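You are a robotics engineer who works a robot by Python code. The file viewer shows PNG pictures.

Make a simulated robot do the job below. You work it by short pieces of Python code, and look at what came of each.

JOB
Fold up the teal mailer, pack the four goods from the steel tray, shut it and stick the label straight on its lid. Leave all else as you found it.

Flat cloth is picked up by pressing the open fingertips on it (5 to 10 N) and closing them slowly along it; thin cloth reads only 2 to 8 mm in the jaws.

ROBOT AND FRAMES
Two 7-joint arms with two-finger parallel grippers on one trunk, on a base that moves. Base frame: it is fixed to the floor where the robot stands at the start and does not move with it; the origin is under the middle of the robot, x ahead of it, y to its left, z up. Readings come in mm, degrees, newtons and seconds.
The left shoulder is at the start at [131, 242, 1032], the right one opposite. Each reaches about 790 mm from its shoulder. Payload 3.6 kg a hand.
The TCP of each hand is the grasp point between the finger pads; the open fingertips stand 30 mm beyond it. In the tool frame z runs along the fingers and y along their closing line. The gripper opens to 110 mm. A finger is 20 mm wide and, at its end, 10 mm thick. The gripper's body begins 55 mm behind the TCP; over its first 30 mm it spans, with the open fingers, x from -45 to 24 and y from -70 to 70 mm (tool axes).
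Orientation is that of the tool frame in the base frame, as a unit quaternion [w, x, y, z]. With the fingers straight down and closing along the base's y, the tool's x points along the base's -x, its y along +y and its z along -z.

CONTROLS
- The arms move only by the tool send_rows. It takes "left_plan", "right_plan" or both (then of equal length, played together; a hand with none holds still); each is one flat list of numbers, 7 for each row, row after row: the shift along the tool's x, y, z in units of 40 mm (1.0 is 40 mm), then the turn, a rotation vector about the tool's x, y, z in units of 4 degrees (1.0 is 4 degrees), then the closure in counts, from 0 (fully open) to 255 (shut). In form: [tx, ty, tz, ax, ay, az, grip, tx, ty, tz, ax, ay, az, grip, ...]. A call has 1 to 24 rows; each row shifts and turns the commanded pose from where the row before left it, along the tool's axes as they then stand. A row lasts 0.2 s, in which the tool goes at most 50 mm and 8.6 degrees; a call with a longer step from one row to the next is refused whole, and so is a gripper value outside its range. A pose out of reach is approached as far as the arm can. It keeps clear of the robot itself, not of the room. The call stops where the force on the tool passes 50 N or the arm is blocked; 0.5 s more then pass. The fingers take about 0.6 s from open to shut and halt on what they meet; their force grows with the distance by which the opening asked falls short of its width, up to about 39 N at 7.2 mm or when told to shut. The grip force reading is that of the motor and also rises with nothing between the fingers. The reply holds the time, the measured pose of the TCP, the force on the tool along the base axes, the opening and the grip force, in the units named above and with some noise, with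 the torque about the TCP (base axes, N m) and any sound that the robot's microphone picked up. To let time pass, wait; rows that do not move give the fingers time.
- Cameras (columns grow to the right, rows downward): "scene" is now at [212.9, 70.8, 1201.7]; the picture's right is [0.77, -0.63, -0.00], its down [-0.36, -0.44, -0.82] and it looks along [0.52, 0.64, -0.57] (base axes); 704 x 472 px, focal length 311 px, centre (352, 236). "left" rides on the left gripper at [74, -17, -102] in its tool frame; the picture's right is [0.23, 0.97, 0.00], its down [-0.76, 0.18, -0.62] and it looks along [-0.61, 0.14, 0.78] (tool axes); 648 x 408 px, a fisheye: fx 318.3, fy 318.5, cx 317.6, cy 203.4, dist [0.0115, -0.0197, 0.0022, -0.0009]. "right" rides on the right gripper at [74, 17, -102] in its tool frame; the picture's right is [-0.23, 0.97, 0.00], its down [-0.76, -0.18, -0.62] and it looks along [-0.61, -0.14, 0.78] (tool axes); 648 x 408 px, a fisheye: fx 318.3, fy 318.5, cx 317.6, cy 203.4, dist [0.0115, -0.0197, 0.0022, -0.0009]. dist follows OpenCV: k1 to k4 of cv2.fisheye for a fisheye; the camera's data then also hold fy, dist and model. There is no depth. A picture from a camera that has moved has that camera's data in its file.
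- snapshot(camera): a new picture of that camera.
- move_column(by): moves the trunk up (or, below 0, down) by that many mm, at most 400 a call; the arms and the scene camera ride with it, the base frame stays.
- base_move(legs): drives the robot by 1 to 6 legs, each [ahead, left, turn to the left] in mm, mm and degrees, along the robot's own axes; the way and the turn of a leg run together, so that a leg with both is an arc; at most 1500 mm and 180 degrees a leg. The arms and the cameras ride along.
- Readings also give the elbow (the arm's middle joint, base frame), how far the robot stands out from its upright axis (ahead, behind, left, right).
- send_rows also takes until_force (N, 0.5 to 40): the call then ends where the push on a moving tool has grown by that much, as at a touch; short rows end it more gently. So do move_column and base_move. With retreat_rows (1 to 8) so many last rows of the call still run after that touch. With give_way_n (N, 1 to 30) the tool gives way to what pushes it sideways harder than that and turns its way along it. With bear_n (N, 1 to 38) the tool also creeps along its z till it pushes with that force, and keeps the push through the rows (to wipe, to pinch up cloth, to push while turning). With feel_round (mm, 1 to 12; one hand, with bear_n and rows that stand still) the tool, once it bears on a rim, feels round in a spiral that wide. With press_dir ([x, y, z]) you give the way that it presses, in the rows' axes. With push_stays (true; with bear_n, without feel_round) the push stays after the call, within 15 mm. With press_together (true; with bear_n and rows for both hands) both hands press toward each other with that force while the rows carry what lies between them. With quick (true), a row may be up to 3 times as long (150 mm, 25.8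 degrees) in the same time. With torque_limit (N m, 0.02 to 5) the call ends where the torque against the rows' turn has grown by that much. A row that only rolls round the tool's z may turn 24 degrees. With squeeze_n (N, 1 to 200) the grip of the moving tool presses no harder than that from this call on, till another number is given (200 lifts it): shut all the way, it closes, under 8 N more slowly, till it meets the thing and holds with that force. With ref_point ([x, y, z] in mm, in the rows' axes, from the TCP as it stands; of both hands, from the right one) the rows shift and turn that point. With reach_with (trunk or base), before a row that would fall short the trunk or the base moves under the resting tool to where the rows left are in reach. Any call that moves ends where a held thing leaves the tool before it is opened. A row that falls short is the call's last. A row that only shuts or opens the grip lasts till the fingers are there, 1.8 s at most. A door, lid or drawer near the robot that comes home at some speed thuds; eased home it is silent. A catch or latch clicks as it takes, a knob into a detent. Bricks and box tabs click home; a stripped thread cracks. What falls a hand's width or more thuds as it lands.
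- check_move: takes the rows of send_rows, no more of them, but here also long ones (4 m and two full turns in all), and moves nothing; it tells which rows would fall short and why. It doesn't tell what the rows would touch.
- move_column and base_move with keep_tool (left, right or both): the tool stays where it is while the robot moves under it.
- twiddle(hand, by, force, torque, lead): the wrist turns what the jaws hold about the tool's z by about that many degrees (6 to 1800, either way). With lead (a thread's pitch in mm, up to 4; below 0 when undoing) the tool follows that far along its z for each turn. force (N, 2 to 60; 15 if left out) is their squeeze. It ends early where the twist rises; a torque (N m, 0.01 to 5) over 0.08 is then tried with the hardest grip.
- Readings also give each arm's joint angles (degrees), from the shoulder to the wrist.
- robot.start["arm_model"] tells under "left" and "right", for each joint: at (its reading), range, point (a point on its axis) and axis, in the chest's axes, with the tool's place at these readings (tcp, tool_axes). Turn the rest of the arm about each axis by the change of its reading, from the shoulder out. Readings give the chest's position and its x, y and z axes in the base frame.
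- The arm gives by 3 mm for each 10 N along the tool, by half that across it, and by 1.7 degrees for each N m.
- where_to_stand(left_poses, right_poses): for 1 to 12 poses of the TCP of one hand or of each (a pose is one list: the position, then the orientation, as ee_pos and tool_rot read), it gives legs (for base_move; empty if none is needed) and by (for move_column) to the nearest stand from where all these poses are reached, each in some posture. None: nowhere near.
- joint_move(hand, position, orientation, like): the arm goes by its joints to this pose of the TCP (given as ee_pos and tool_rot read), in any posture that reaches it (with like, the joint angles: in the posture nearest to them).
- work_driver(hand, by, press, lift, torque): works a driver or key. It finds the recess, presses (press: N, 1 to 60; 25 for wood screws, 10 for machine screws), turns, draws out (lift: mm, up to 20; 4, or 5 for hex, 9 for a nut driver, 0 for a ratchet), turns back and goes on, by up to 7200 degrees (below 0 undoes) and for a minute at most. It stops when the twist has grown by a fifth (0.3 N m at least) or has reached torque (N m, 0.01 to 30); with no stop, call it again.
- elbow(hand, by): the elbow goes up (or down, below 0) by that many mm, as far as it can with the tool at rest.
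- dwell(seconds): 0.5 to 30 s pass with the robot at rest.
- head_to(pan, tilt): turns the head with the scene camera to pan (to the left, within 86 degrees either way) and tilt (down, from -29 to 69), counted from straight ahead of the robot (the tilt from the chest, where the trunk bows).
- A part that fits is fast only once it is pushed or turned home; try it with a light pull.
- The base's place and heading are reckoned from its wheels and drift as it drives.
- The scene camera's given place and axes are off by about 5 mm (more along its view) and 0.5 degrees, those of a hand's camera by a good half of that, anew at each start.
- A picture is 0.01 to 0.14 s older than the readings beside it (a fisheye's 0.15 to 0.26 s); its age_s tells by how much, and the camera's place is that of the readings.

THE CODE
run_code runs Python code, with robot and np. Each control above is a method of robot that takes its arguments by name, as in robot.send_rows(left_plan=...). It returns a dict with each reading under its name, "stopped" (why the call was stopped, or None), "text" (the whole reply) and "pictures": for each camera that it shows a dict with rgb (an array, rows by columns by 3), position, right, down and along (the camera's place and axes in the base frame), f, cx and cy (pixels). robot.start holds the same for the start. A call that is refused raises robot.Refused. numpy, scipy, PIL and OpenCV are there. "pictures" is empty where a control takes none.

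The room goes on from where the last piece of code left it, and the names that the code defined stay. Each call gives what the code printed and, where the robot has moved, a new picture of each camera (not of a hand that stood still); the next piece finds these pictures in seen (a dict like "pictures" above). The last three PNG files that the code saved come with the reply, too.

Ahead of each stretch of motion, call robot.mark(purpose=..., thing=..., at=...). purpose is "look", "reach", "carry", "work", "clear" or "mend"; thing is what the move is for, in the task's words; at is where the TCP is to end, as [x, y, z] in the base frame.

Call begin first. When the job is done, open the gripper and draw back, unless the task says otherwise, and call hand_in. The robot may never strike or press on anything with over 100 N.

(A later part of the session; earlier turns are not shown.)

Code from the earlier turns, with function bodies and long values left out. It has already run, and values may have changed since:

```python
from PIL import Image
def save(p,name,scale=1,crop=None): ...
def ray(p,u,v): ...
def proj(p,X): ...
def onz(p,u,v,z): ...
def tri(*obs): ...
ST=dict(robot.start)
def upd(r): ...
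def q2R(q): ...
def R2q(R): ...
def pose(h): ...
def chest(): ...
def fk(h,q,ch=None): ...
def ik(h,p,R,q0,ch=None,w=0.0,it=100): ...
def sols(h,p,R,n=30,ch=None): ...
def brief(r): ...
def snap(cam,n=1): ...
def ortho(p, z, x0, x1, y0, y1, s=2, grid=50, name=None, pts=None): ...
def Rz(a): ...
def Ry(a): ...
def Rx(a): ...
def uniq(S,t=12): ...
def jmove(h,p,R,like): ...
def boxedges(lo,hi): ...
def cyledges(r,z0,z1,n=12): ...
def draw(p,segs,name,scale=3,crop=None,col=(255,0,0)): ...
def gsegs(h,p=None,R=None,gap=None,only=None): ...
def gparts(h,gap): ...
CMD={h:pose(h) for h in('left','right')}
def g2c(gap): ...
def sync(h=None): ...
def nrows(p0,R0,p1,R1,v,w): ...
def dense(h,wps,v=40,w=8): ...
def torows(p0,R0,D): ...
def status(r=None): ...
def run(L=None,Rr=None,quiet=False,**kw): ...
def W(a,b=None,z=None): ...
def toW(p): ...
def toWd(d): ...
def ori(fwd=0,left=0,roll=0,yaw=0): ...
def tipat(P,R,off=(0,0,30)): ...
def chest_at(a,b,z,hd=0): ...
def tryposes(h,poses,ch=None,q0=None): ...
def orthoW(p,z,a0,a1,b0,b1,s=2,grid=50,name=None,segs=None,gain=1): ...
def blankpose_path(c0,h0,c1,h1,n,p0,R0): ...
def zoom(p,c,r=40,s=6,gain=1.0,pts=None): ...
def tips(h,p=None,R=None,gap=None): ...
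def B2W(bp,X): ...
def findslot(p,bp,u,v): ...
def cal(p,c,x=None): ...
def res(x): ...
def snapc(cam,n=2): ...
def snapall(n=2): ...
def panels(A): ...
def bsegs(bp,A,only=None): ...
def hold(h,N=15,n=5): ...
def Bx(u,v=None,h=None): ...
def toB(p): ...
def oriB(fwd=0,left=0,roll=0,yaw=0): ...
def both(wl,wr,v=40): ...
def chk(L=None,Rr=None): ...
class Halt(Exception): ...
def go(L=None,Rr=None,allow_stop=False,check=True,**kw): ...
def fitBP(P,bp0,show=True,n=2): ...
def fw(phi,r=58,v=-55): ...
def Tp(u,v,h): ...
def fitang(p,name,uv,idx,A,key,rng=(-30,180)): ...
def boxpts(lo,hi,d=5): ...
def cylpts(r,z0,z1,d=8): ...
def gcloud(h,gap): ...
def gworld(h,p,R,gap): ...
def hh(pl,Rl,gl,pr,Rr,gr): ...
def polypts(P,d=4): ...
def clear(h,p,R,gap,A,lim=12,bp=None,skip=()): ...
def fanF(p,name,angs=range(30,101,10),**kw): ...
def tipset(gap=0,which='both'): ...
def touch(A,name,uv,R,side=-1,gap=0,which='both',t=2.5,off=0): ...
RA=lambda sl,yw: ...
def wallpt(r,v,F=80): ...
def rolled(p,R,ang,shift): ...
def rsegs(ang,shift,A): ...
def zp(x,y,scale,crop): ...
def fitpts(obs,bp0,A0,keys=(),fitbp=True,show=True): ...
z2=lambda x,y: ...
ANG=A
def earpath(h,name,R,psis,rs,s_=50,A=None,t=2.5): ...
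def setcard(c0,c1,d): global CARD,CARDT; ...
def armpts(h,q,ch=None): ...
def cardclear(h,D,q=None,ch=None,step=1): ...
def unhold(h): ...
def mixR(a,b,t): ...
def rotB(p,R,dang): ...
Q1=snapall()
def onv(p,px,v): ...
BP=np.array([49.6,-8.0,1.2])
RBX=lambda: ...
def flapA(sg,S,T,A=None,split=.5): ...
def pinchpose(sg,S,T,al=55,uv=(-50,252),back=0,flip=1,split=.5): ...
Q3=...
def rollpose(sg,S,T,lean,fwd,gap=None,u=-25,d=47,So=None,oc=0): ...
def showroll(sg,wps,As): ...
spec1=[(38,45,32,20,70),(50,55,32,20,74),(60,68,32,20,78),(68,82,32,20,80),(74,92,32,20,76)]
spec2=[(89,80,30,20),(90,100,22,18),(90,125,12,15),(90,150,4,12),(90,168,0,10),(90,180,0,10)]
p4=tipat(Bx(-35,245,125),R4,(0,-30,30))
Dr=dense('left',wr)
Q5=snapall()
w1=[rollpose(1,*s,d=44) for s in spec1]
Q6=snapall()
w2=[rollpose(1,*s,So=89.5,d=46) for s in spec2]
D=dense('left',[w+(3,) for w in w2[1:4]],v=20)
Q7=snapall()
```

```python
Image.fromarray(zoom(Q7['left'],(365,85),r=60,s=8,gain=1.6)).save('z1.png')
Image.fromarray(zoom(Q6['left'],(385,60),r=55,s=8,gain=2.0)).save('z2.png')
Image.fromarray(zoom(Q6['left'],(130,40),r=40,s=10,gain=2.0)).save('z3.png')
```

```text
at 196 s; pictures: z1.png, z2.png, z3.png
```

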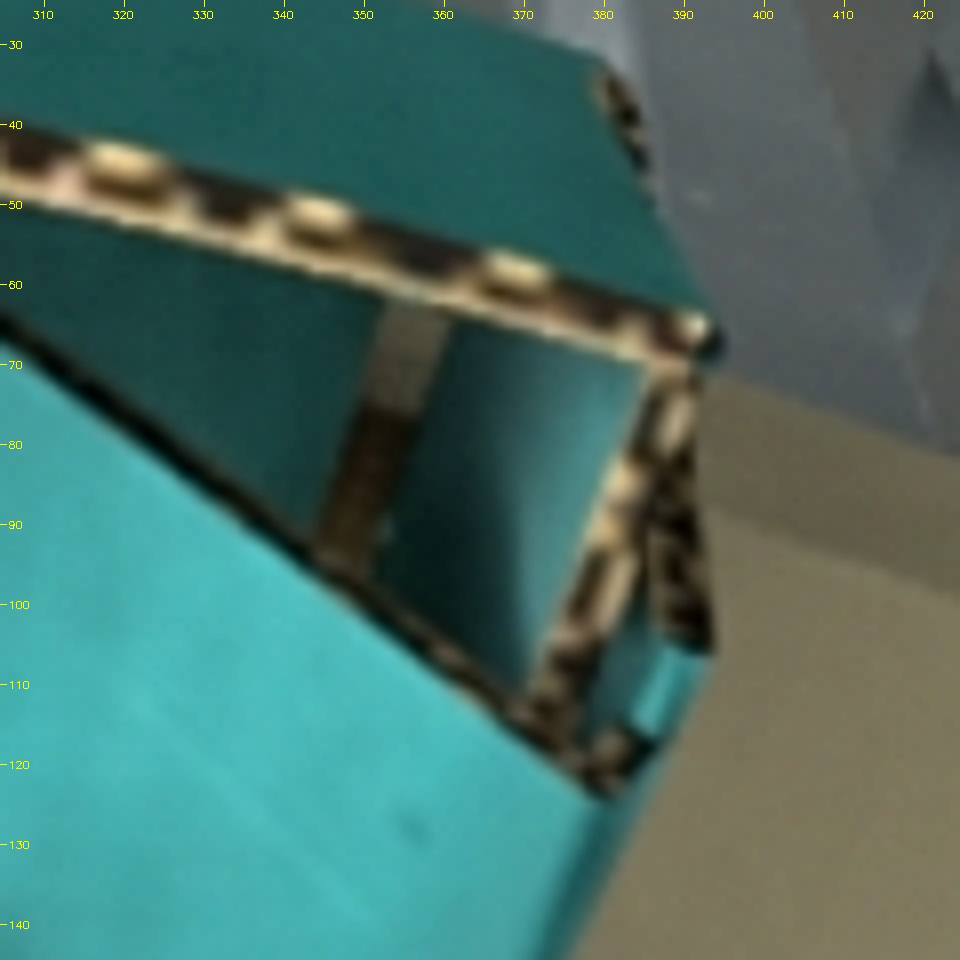

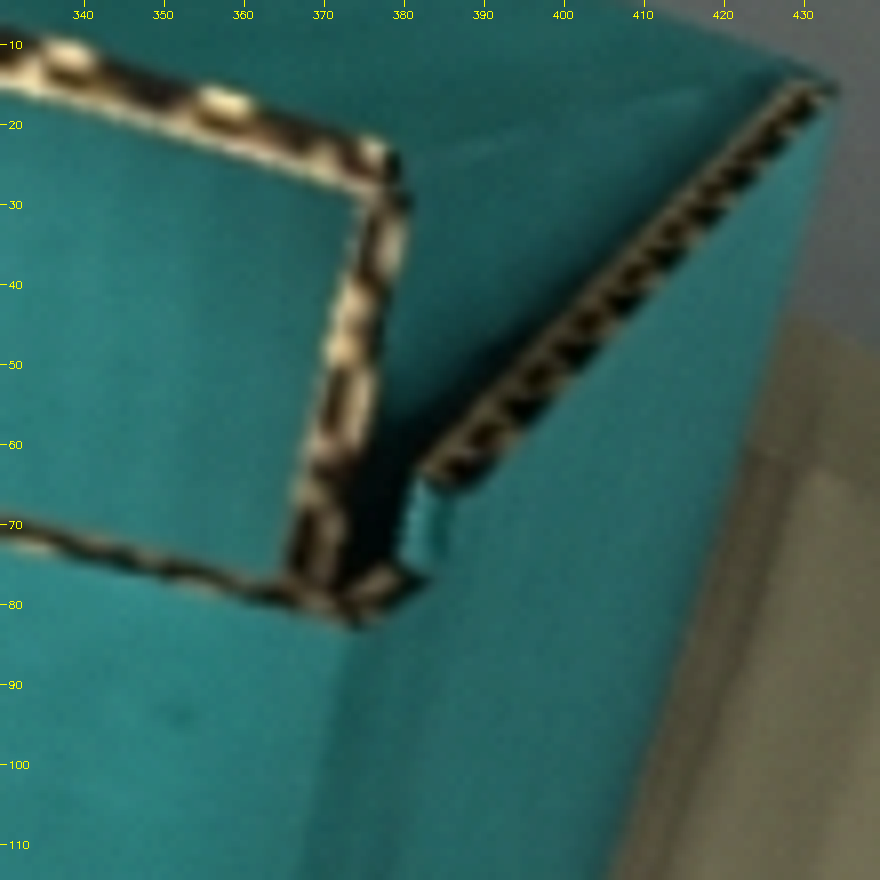

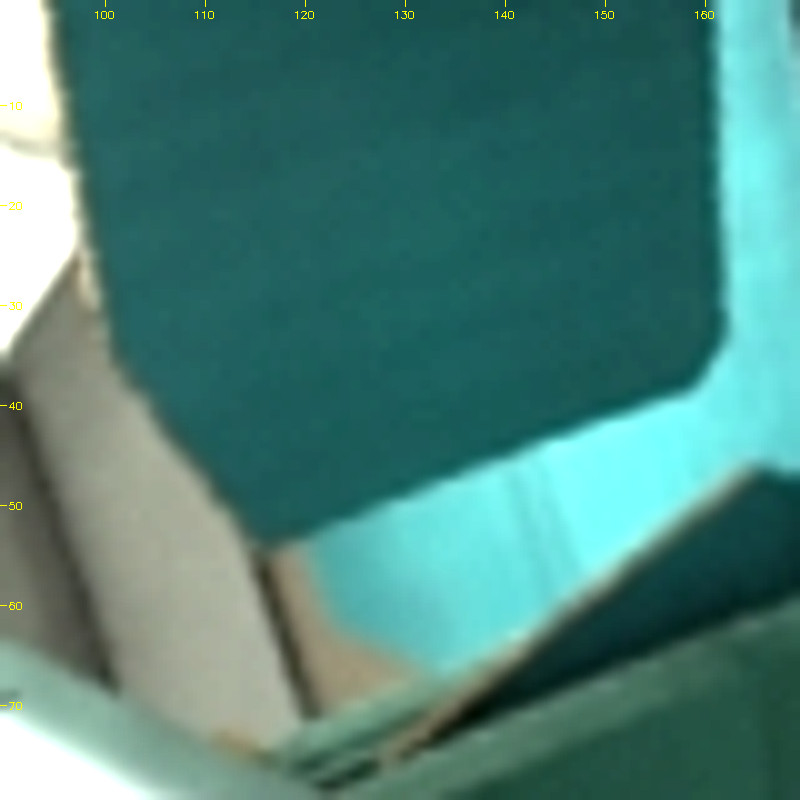

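```python
def onp(p,px,ax,val):
    o,d=ray(p,*px);o2=toB(o+d*100);o=toB(o);d=o2-o;return (o+d*(val-o[ax])/d[ax]).round(1)
for Q,nm,pts in((Q7,'now',[((390,104),-76.5),((380,34),-76.5),((385,117),-73),((380,122),-73),((305,66),-72),((272,43),-71)]),(Q6,'before',[((385,64),-76.5),((431,15),-76.5),((380,76),-73),((374,81),-73),((330,70),-72.5),((206,49),-71)])):
    print(nm,[tuple(onp(Q['left'],px,0,u)[1:]) for px,u in pts])
print('ear top now',[onp(Q7['left'],px,1,117.2) for px in((389,68),(374,112))],[onp(Q7['left'],px,2,71) for px in((389,68),(374,112))])
print('ear top before',[onp(Q6['left'],px,2,71) for px in((377,28),(369,76))])
print('right ear',[onp(Q6['left'],px,1,-116) for px in((96,0),(101,35),(115,54.5),(159,38),(162.5,32),(161,0))])
p,R=pose('left');print('tips',toB(p+tipset(35,-1).mean(0)@R.T),toB(p+tipset(35,1).mean(0)@R.T))
print('F top',tri((Q7['left'],390,66),(Q7['scene'],*zp(497,694,4,(160,160,480,390)))), toB(tri((Q6['left'],377,25),(Q7['left'],390,66))[0]))
print('notch',toB(tri((Q7['left'],58,21),(Q7['scene'],*zp(778,697,4,(160,160,480,390))))[0]))
```

```text
now [(np.float64(120.1), np.float64(71.5)), (np.float64(118.7), np.float64(3.9)), (np.float64(119.6), np.float64(74.5)), (np.float64(117.8), np.float64(78.2)), (np.float64(89.8), np.float64(52.5)), (np.float64(72.9), np.float64(35.8))]
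before [(np.float64(121.9), np.float64(71.7)), (np.float64(119.2), np.float64(4.4)), (np.float64(122.0), np.float64(74.9)), (np.float64(121.7), np.float64(79.2)), (np.float64(106.2), np.float64(82.1)), (np.float64(53.7), np.float64(92.5))]
ear top now [array([-84.9, 117.2,  63.1]), array([-69. , 117.2,  67. ])] [array([-88.3, 115.6,  71. ]), array([-71.5, 116.4,  71. ])]
ear top before [array([-88.5, 116.4,  71. ]), array([-68.7, 116.6,  71. ])]
right ear [array([ -73.3, -116. ,   68.5]), array([ -41.4, -116. ,   73.6]), array([ -16.9, -116. ,   67.3]), array([  -7.1, -116. ,   18.9]), array([ -11.1, -116. ,   13.5]), array([ -43.5, -116. ,    7.2])]
tips [-23.9  81.7  49.5] [-23.2 126.   45.7]
F top (array([378.6, 656.9, 956.9]), [0.5, 0.5]) [-88.9 115.8  70.1]
notch [-93.4   1.2  79.6]
at 196 s; pictures: none, as the robot has not moved
```

```python
SPL=[None]
def flapA(sg,S,T,A=None,split=.5):
    n='L' if sg>0 else 'R'
    if SPL[0] is not None: P=SPL[0](T)
    else: P=T*split
    return dict(A or ANG,**{'S'+n:S,'P'+n:P,'I'+n:T-P})
SPL[0]=lambda T:max(T*0.2,T-107)
print('model at 133',toB(rollpose(1,90,133,4,12,So=90,d=43)[0]),110*(1-rollpose(1,90,133,4,12,So=90,d=43)[2]/255),'now',toB(pose('left')[0]))
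wl=rollpose(1,90,116,6,12,So=90,d=43);print(toB(wl[0]),110*(1-wl[2]/255))
unhold('right');pr,Rr0=CMD['right']
Re=oriB(roll=90);pe=tipat(Bx(0,-118.5,92),Re)
wr=[(pr+[0,0,8],Rr0,g2c(24),1),(pr+RBX()@[-12,0,98],mixR(Rr0,Re,.27),g2c(50),3),(pe,Re,g2c(86))]
Dr=dense('right',wr,v=45,w=8.4)
A_=dict(flapA(1,90,120),B=78)
for p,R,g in Dr: print(toB(p).round(),clear('right',p,R,110*(1-g/255),A_,lim=8),hh(*wl[:2],40,p,R,110*(1-g/255))[0])
Dl=dense('left',[wl+(2,)])
print(chk(Dl,Dr+[(pe-[0,0,28],Re,g2c(60))]),cardclear('right',Dr,step=3))
```

```text
model at 133 [-30.9 106.2  83.8] 35.5 now [-30.  106.4  76.8]
[-30.7 104.8  93.8] 40.75
[  30. -119.   31.] ['f+/base 1', 'f-/SR 1'] 123.4
[  26. -119.   61.] [] 125.0
[  22. -119.   91.] [] 124.4
[  18. -119.  121.] [] 123.2
[  16. -119.  121.] [] 122.2
[  13. -119.  121.] [] 123.1
[  11. -119.  122.] [] 125.6
[   9. -119.  122.] [] 129.6
[   7. -119.  122.] [] 131.5
[   4. -119.  122.] [] 130.4
[   2. -119.  122.] [] 130.6
[  -0. -118.  122.] [] 132.2
True [(136, 'body', 160, 95, 0), (154, 'body', 184, 69, 0), (151, 'body', 183, 42, 0), (162, 'body', 185, 17, 0)]
at 198 s; pictures: scene, left
```

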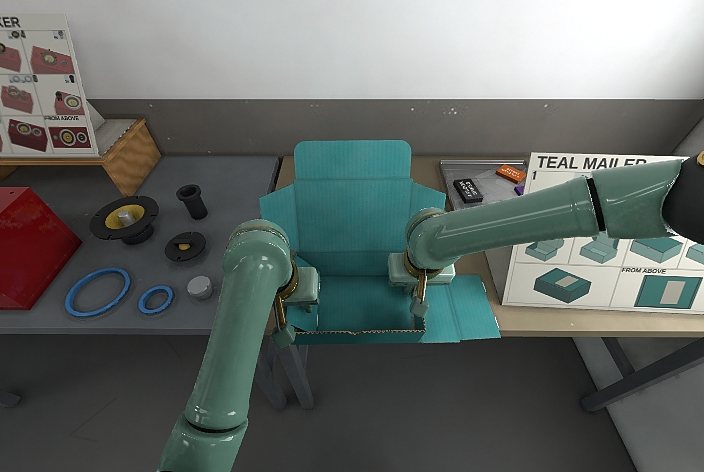

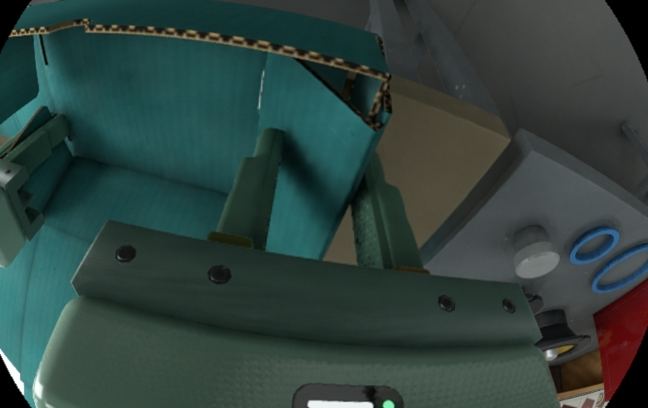

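```python
r=upd(robot.dwell(seconds=2));status(r);print(ST['left_wrist_torque'])
Q8=snapall()
Image.fromarray(zoom(Q8['left'],(345,85),r=80,s=6,gain=1.6)).save('z1.png')
save(Q8['right'],'q8r.png',scale=2)
```

```text
t=199.9 stopped: None | stops so far: 1
  left W [ 14.8  99.6 891.8] F [-0.1 -2.9 -0.1] gap 32.6 gf 5.1 err [-1.6  0.2  0.1] 0.4 q [  17   -7  -18  111   54 -145   75]
  right W [  82.1 -125.9  854.7] F [-3.1  0.4 20.2] gap 2.2 gf 39.3 err [0.2 0.1 7.5] 0.2 q [  93   22 -124   92   88  -61   95]
[-0.09, 0.04, 0.06]
at 200 s; pictures: scene, left, z1.png, q8r.png
```

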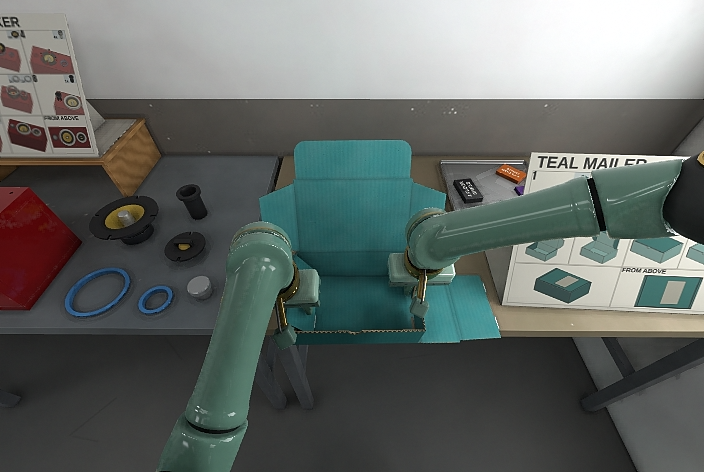

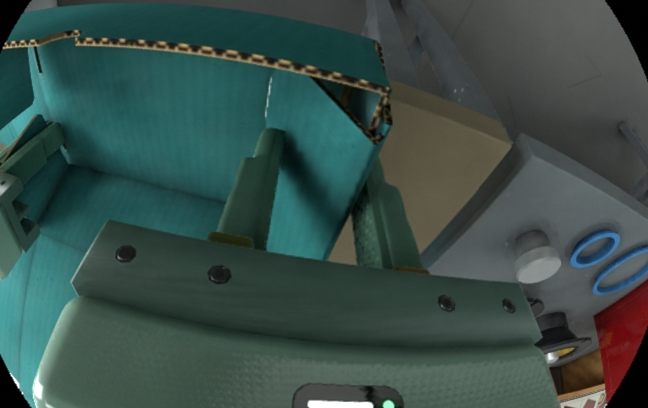

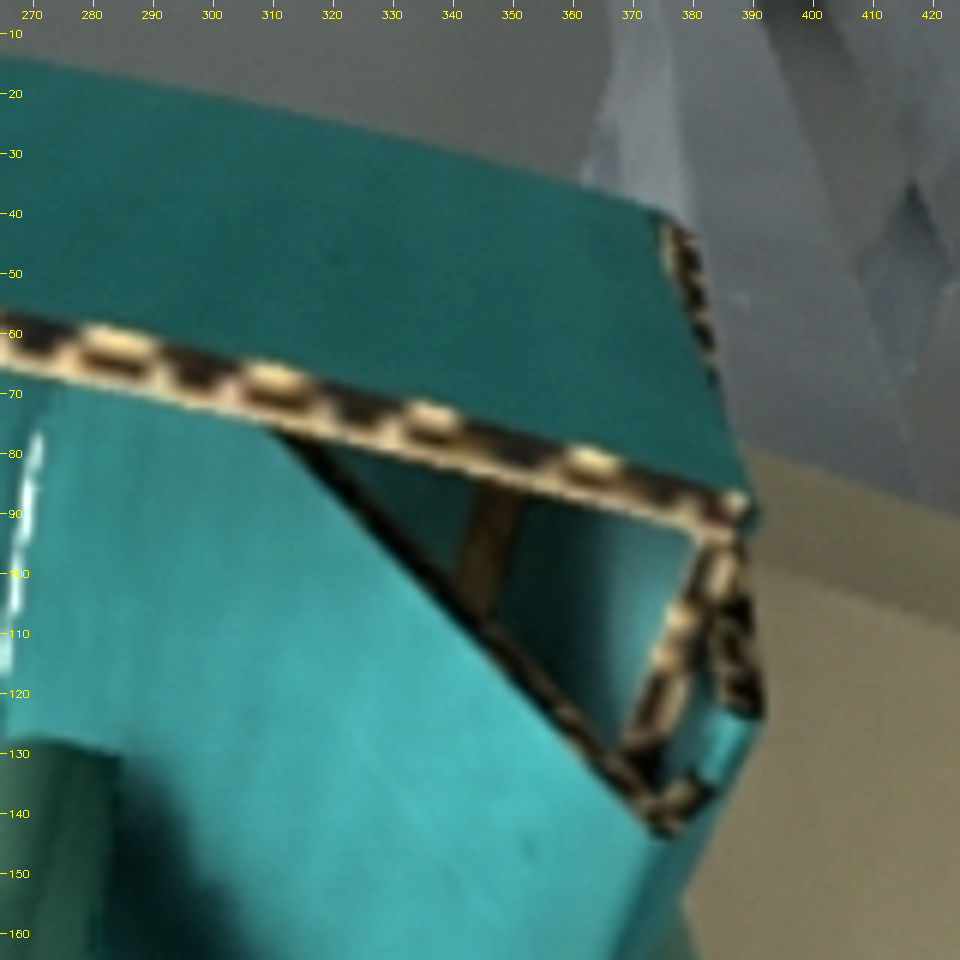

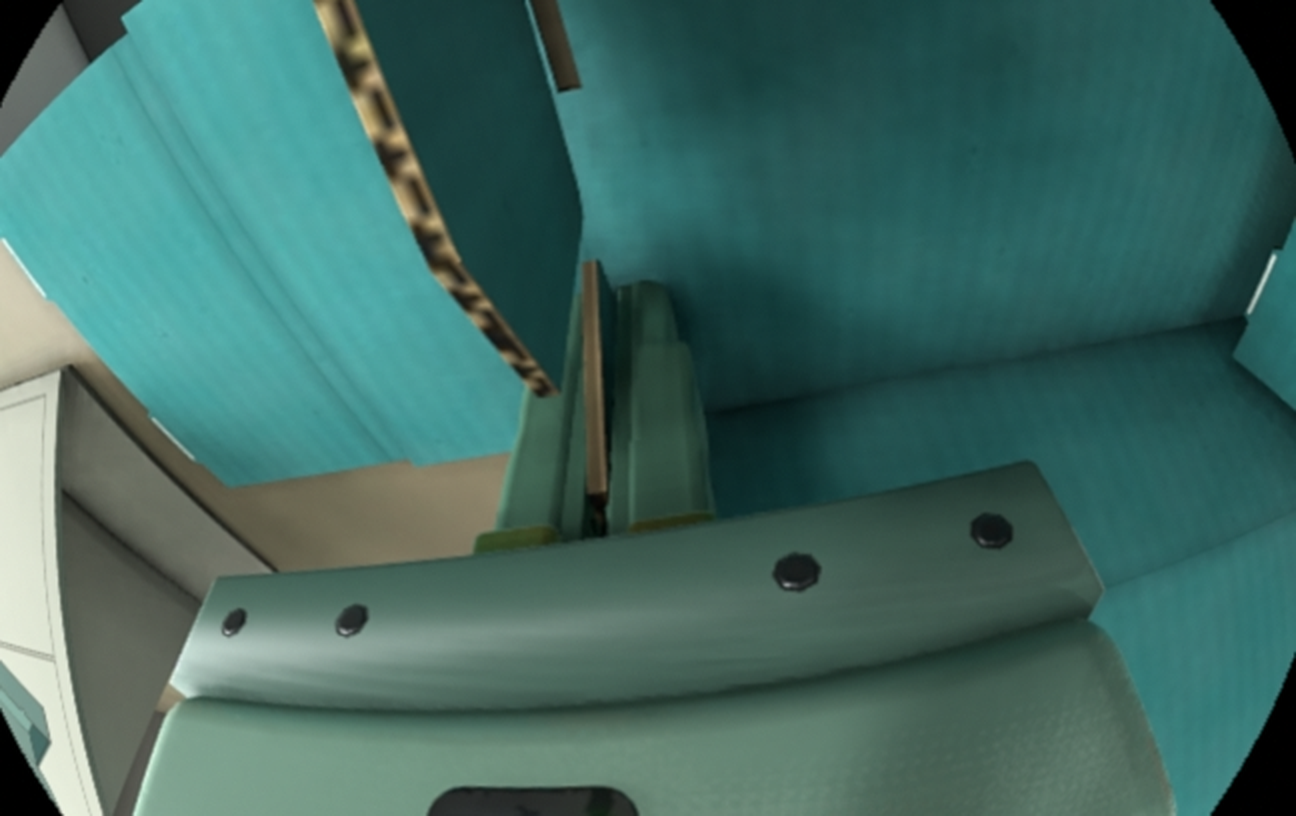

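```python
SPL[0]=lambda T:max(T*0.2,T-107) if T<145 else 38+(T-145)*42/35
w3=[rollpose(1,90,T,l,f,So=90,d=46,u=-25) for T,l,f in((155,3,12),(165,1,11),(174,0,10))]
for p,R,g in w3: print(toB(p),110*(1-g/255))
D=dense('left',[w+(3,) for w in w3],v=20)
robot.mark(purpose='work',thing='left inner wall of the teal mailer',at=[float(a) for a in w3[-1][0]])
go(D)
print(ST['left_wrist_torque'])
Q9=snapall()
Image.fromarray(zoom(Q9['left'],(330,100),r=80,s=6,gain=1.6)).save('z1.png')
save(Q9['scene'],'q9s.png',scale=4,crop=(160,160,480,390))
```

```text
[-31.  109.8  68.6] 27.5
[-30.7 112.   64.3] 21.0
[-30.2 114.7  61.2] 14.249999999999996
t=202.1 stopped: None | left joints allow a turn about the tool's z of: [280.0, 0.0] ; stops so far: 1
  left W [ 16.8 104.7 888.6] F [ 1.9 -1.3 12.1] gap 15.8 gf 9.6 err [-0.2 -1.3  3.4] 0.6 q [  18   -8  -19  109   54 -149   79]
  right W [  82.1 -125.8  854.6] F [-1.6  1.2 20.7] gap 2.2 gf 38.9 err [0.2 0.2 7.4] 0.1 q [  93   22 -124   92   88  -60   95]
[-0.13, 0.0, 0.04]
at 202 s; pictures: scene, left, z1.png, q9s.png
```

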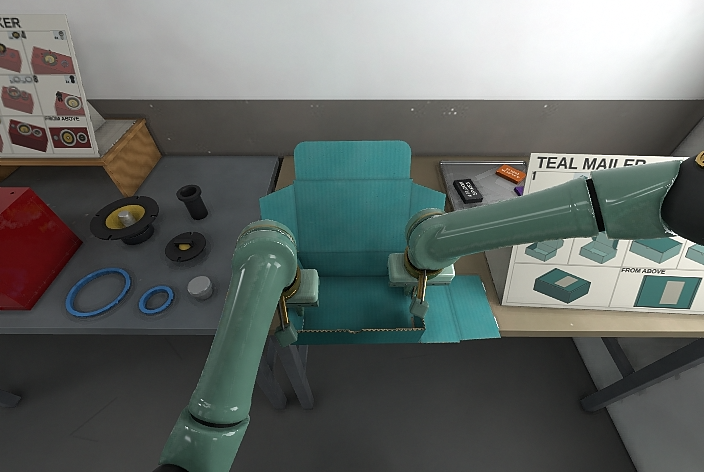

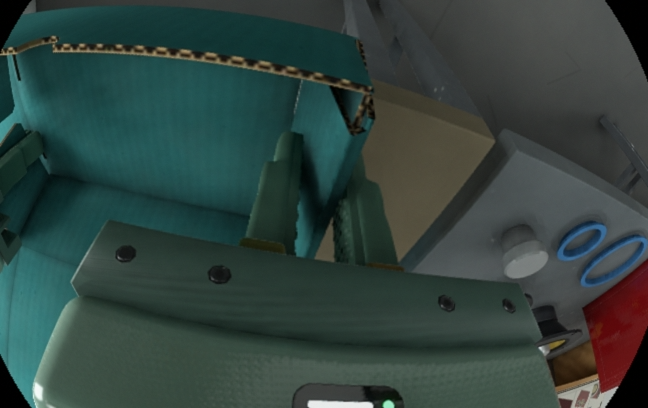

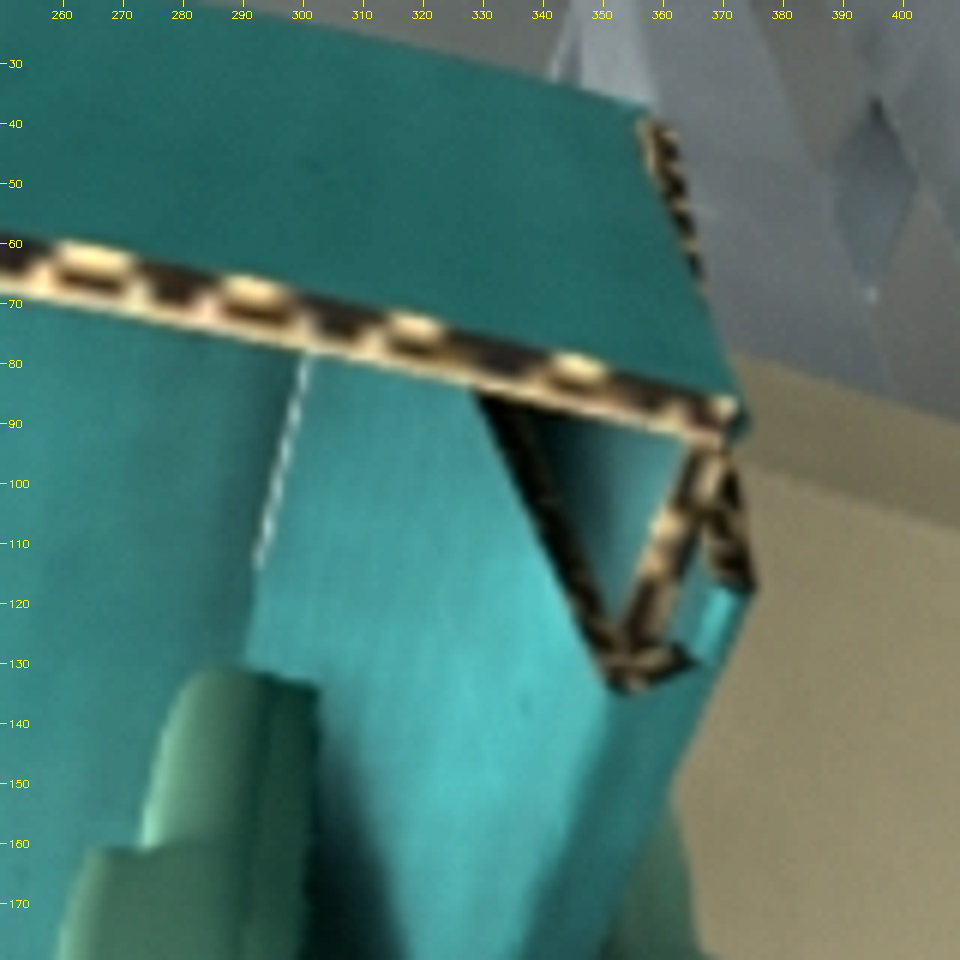

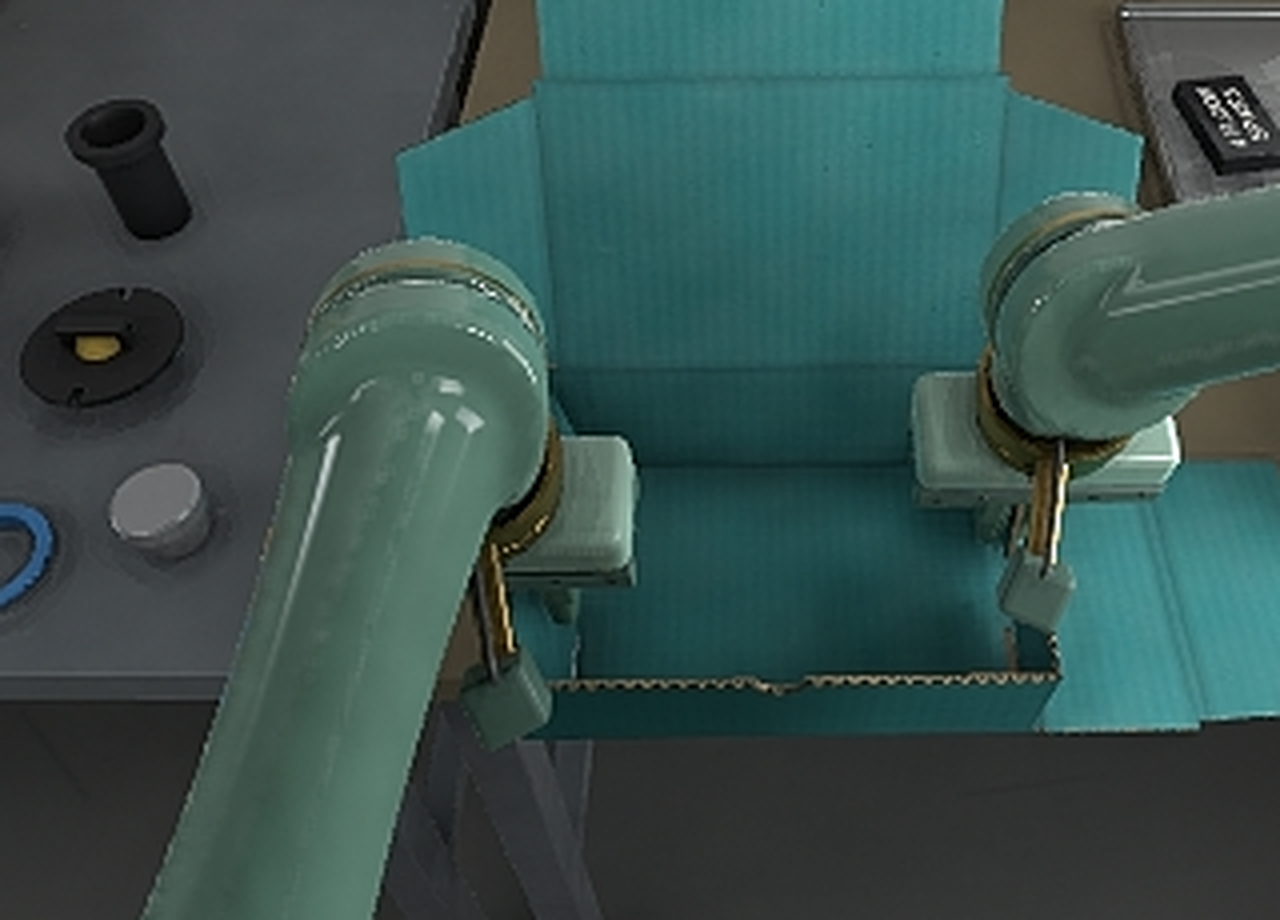

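```python
p,R=CMD['left'];b=toB(p);pf=Bx(b[0],116.8,b[2]-1)
robot.mark(purpose='work',thing='tabs of the left inner wall of the teal mailer',at=[float(a) for a in pf])
r=go(dense('left',[(pf,R,g2c(6),2),(pf,R,255,1),(pf,R,255,2)]))
print(ST['left_wrist_torque']);print([l for l in r['text'].split('\n') if 'sound' in l or 'click' in l])
Q9=snapall()
Image.fromarray(zoom(Q9['left'],(330,100),r=80,s=6,gain=1.6)).save('z1.png')
save(Q9['scene'],'q9s.png',scale=4,crop=(160,160,480,390))
```

```text
t=203.4 stopped: None | left joints allow a turn about the tool's z of: [280.0, 0.0] ; stops so far: 1
  left W [ 16.6 108.6 886.3] F [2.2 1.1 5.7] gap 8.0 gf 36.0 err [-0.4  0.5  2.1] 0.1 q [  18   -7  -19  108   54 -149   78]
  right W [  82.  -125.8  854.6] F [-3.9  0.2 19.7] gap 2.2 gf 39.2 err [0.1 0.2 7.4] 0.2 q [  93   22 -124   92   88  -60   95]
[0.08, 0.08, -0.11]
[]
at 204 s; pictures: scene, left, z1.png, q9s.png
```

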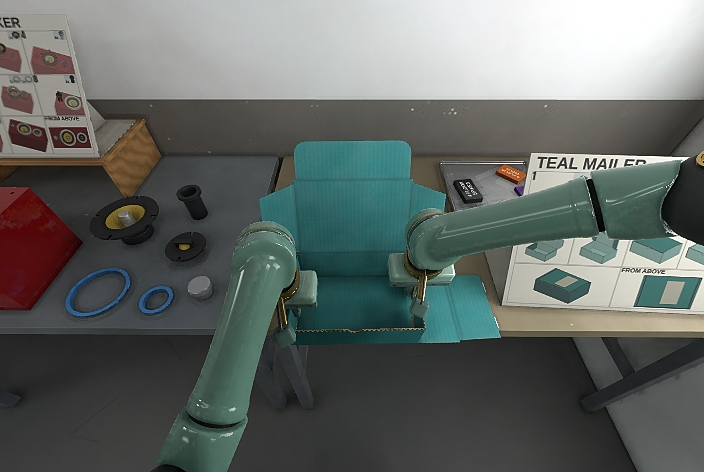

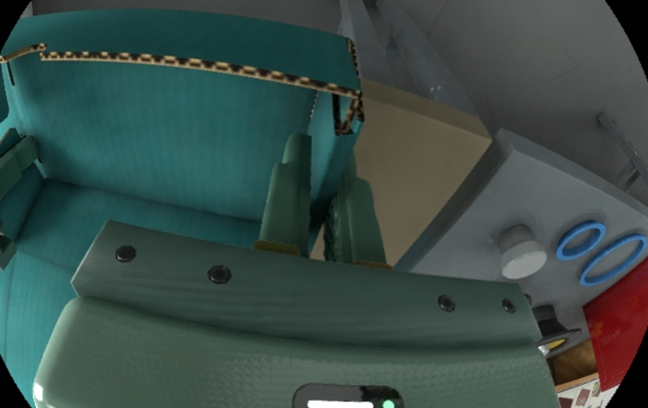

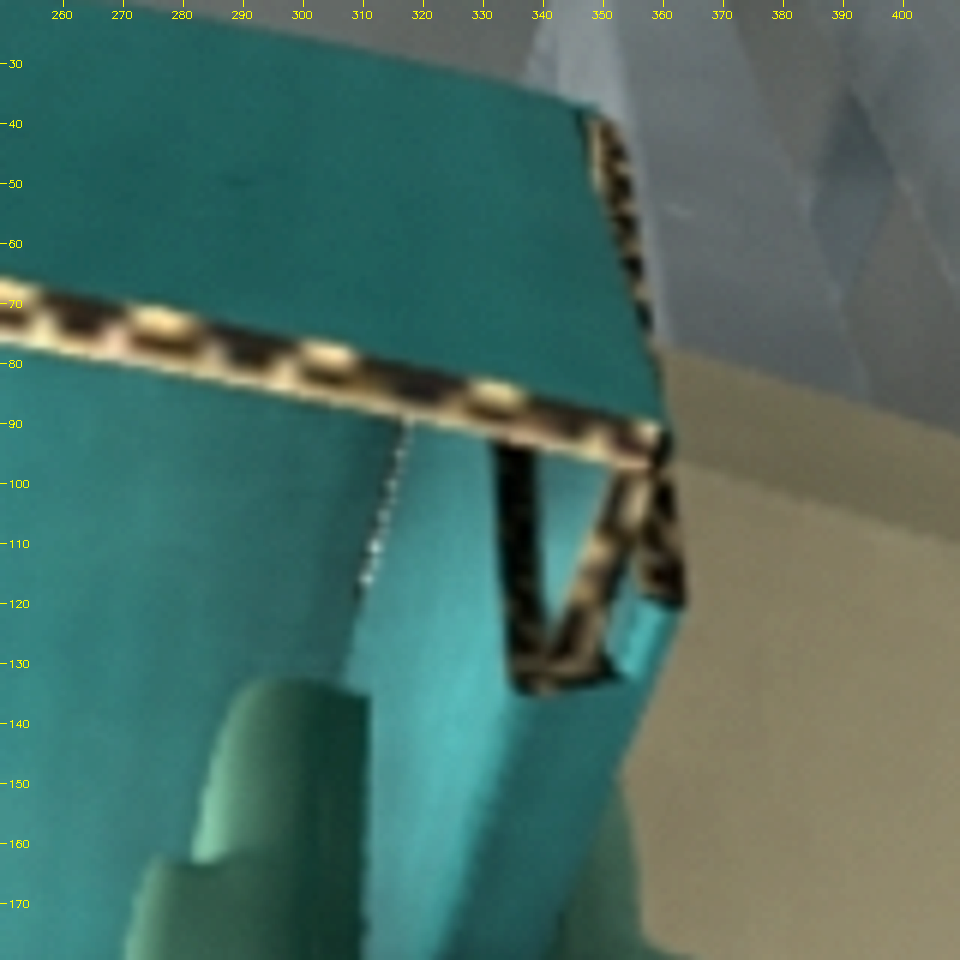

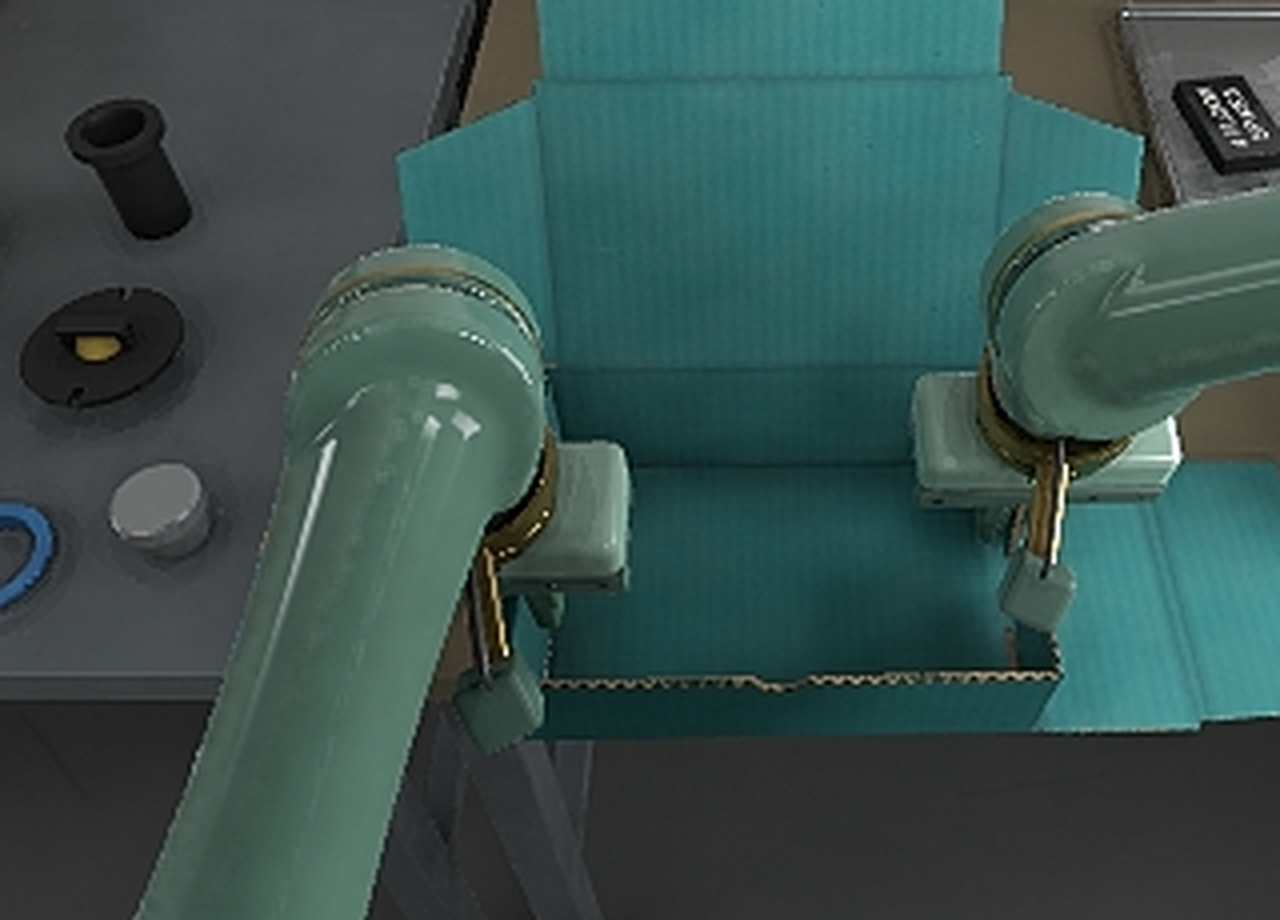

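```python
print(r['text'][-900:])
p=Q9['left']
print('S top',onp(p,(359,118),0,-76.5),'S bot',onp(p,(350,40),0,-76.5),'P',onp(p,(351,131),0,-73),'apex',onp(p,(337,133),0,-73),'I edge',onp(p,(335,95),0,-72.5))
for h in(0,2,4): print(h,[onp(p,px,2,h) for px in((317.5,90),(310.5,116),(307,131))])
print('slot in Q8',[onp(Q8['left'],px,2,0) for px in((344.5,87),(352.5,88),(340.5,102),(347,107))])
print('slot in Q7',[onp(Q7['left'],px,2,0) for px in((353,62),(361,65),(343.5,92),(350.5,97))])
print('tab in Q3 flat',[onp(Q3['scene'],zp(x,y,4,(160,160,480,390)),2,0) for x,y in((213,652),(202,695))])
a=zoom(p,(315,105),r=25,s=18,gain=2.0);Image.fromarray(a).save('z1.png')
Image.fromarray(zoom(Q6['left'],(212,100),r=28,s=14,gain=1.6)).save('z2.png')
Image.fromarray(zoom(Q8['right'],(625,145),r=23,s=18,gain=1.5)).save('z3.png')
```

```text
08, 0.08, -0.11]
left_finger_gap: 8.0
left_finger_force: 36.0
left_joint angles: [18.1, -7.0, -18.8, 108.4, 54.1, -148.6, 78.3]
left_elbow: [191.9, 763.7, 945.6]
right_ee_pos: [515.4, 429.7, 854.6]
right_tool_rot: [0.102, 0.015, 0.995, -0.001]
right_force: [-3.9, 0.2, 19.7]
right_mean force: [-2.45, -0.03, 20.59]
right_still pressing with: 20
right_wrist_torque: [0.02, -0.34, -0.02]
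right_finger_gap: 2.2
right_finger_force: 39.2
right_joint angles: [92.8, 22.1, -124.1, 91.6, 87.7, -60.5, 95.0]
right_elbow: [368.6, 223.4, 1208.0]
left joints allow a turn about the tool's z of: [280.0, 0.0]
trunk travel left (down, up): [-354.0, 409.0]
robot x, y, heading: [34.7, 581.4, -3.0]
stands out: [524.0, 314.0, 302.0, 412.0]
chest position: [68.8, 575.9, 1241.1]
chest axes: [[0.9933, -0.0549, -0.1013], [0.0551, 0.9985, -0.0002], [0.1011, -0.0053, 0.9949]]
head pan, tilt: [0.0, 48.1]
stops so far: 1
S top [-76.5 119.9  71.6] S bot [-76.5 120.2   4.7] P [-73.  118.5  73.8] apex [-73.  114.4  76.3] I edge [-72.5 114.   54.1]
0 [array([-44.1, 112.1,   0. ]), array([-27.3, 112. ,   0. ]), array([-16.8, 112.2,   0. ])]
2 [array([-45.1, 112. ,   2. ]), array([-28.6, 111.9,   2. ]), array([-18.2, 112. ,   2. ])]
4 [array([-46.2, 111.8,   4. ]), array([-29.8, 111.7,   4. ]), array([-19.7, 111.9,   4. ])]
slot in Q8 [array([-45.5, 111.3,   0. ]), array([-46.1, 115.5,   0. ]), array([-35.7, 111.6,   0. ]), array([-33.6, 115.9,   0. ])]
slot in Q7 [array([-55.3, 110.5,   0. ]), array([-54.9, 115.1,   0. ]), array([-35.4, 110.5,   0. ]), array([-33.4, 115.2,   0. ])]
tab in Q3 flat [array([-27.5, 275.3,   0. ]), array([-49.6, 274.4,   0. ])]
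at 204 s; pictures: z1.png, z2.png, z3.png
```

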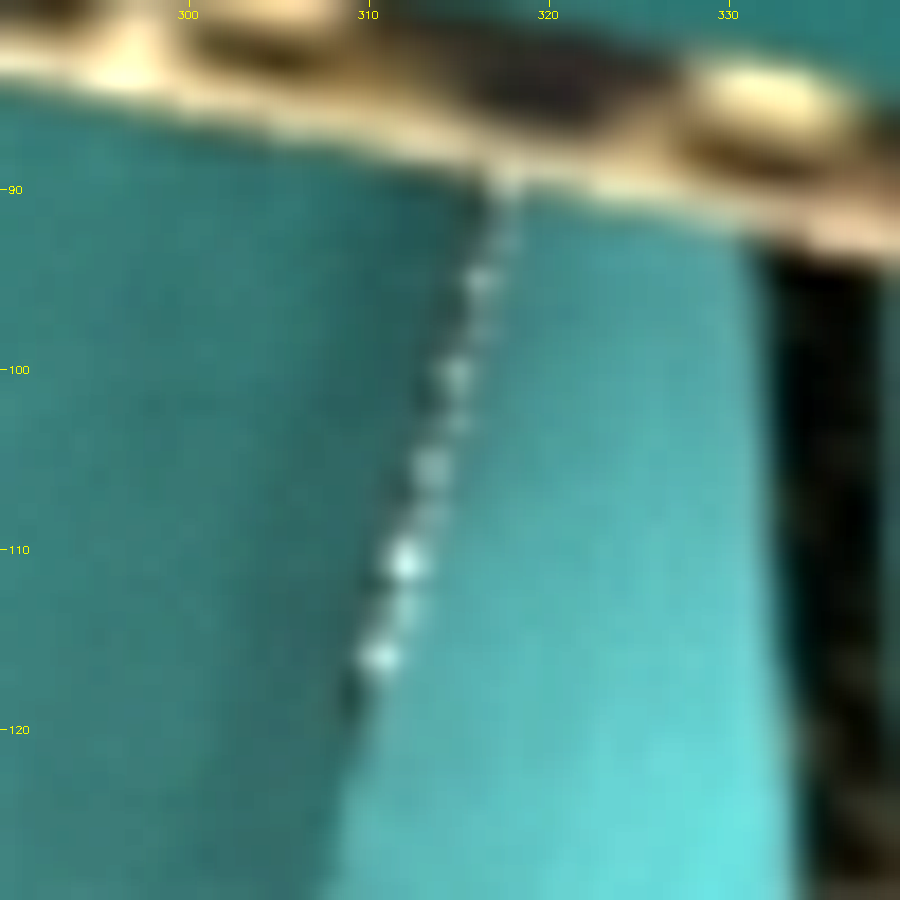

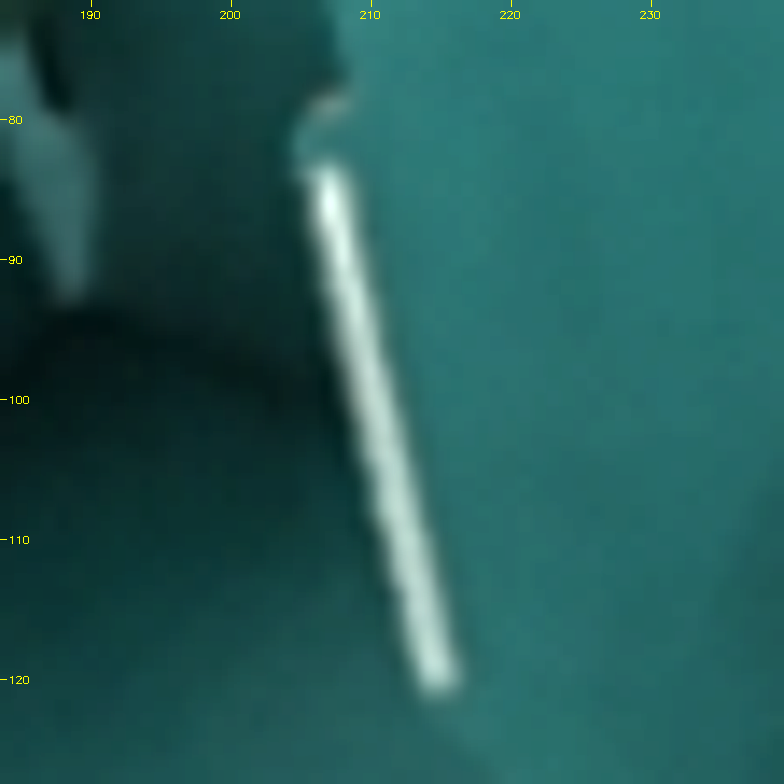

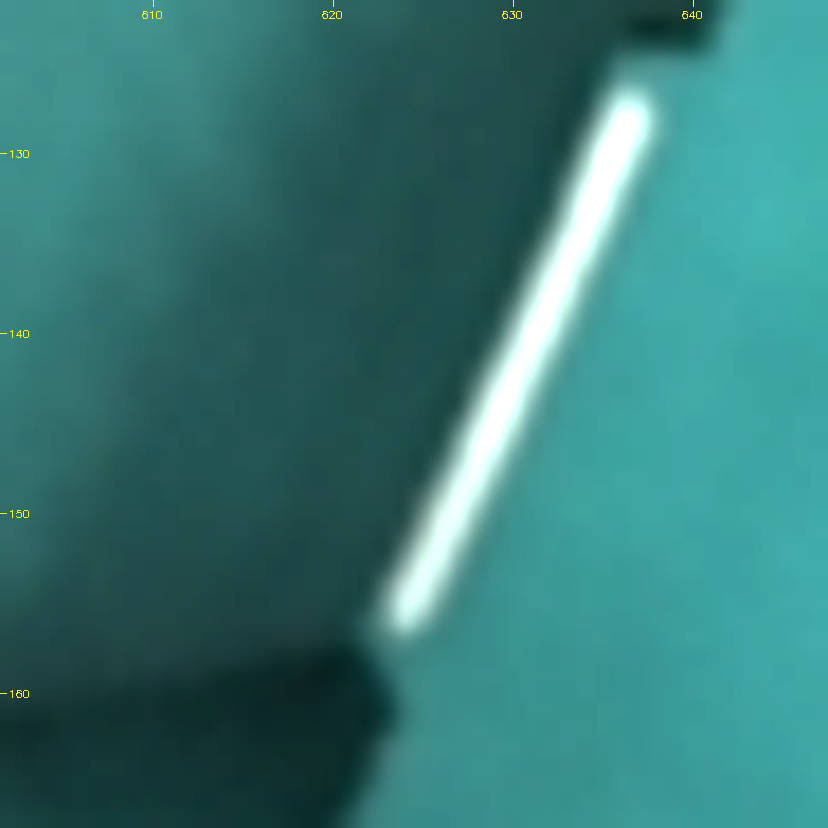

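```python
p,R=CMD['left'];b=toB(p);pf=Bx(b[0],116.6,b[2]-15)
robot.mark(purpose='work',thing='tabs of the left inner wall of the teal mailer',at=[float(a) for a in pf])
r=go(dense('left',[(pf,R,255,6),(pf,R,255,1)]),squeeze_n=13,allow_stop=True)
Q10=snapall();p=Q10['left']
Image.fromarray(zoom(p,(330,115),r=80,s=6,gain=1.6)).save('z1.png')
```

```text
t=205.0 stopped: None | left joints allow a turn about the tool's z of: [280.0, -10.0] ; stops so far: 1
  left W [ 16.8 109.  875.7] F [ 0.4  0.5 16.2] gap 9.1 gf 14.8 err [-0.2  1.1  6.5] 0.5 q [  18   -4  -21  107   53 -144   77]
  right W [  82.  -125.8  854.6] F [-1.5  0.  20.8] gap 2.2 gf 38.4 err [0.1 0.2 7.4] 0.1 q [  93   22 -124   92   88  -60   95]
at 205 s; pictures: scene, left, z1.png
```

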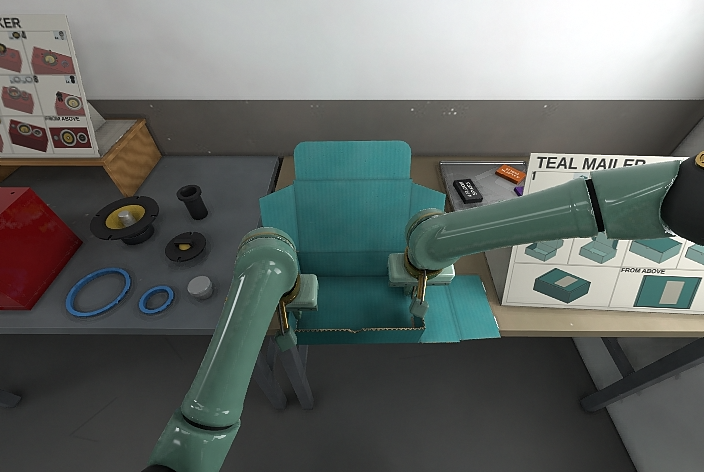

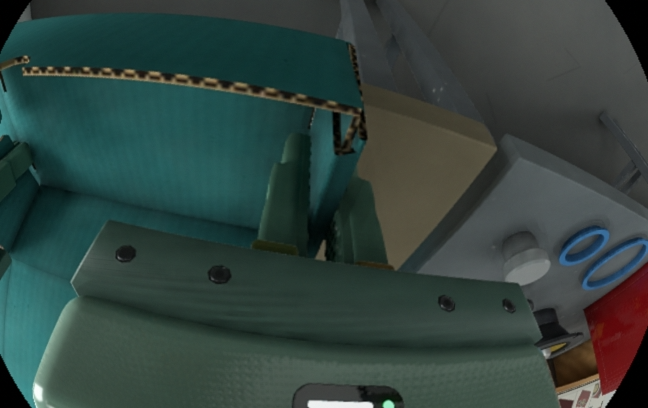

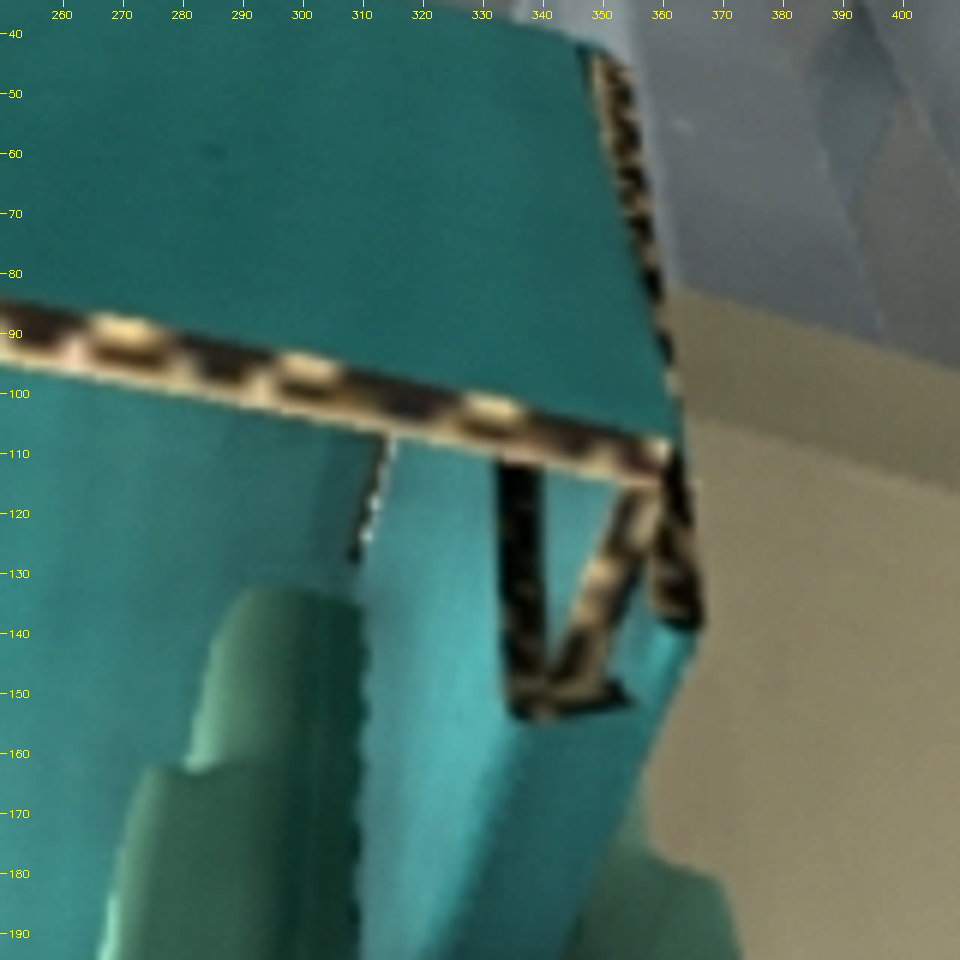

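```python
p=Q10['left']
print('S top',onp(p,(362,138),0,-76.5),'P',onp(p,(354,150),0,-73),'apex',onp(p,(337,151),0,-73),'F top',onp(p,(357,111),2,71))
segs=bsegs(BP,dict(ANG,SR=0),only=('SR','PR','IR'))
a=orthoW(Q8['right'],824,30,140,-300,-180,s=8,grid=10,gain=1.2,segs=segs);Image.fromarray(a).save('z1.png')
a=orthoW(Q1['right'],824,-40,140,-300,-110,s=5,grid=10,gain=1.2,segs=segs);Image.fromarray(a).save('z2.png')
```

```text
S top [-76.5 119.9  70.3] P [-73.  118.8  71.5] apex [-73.  114.2  73.4] F top [-84.5 116.   71. ]
at 205 s; pictures: z1.png, z2.png
```

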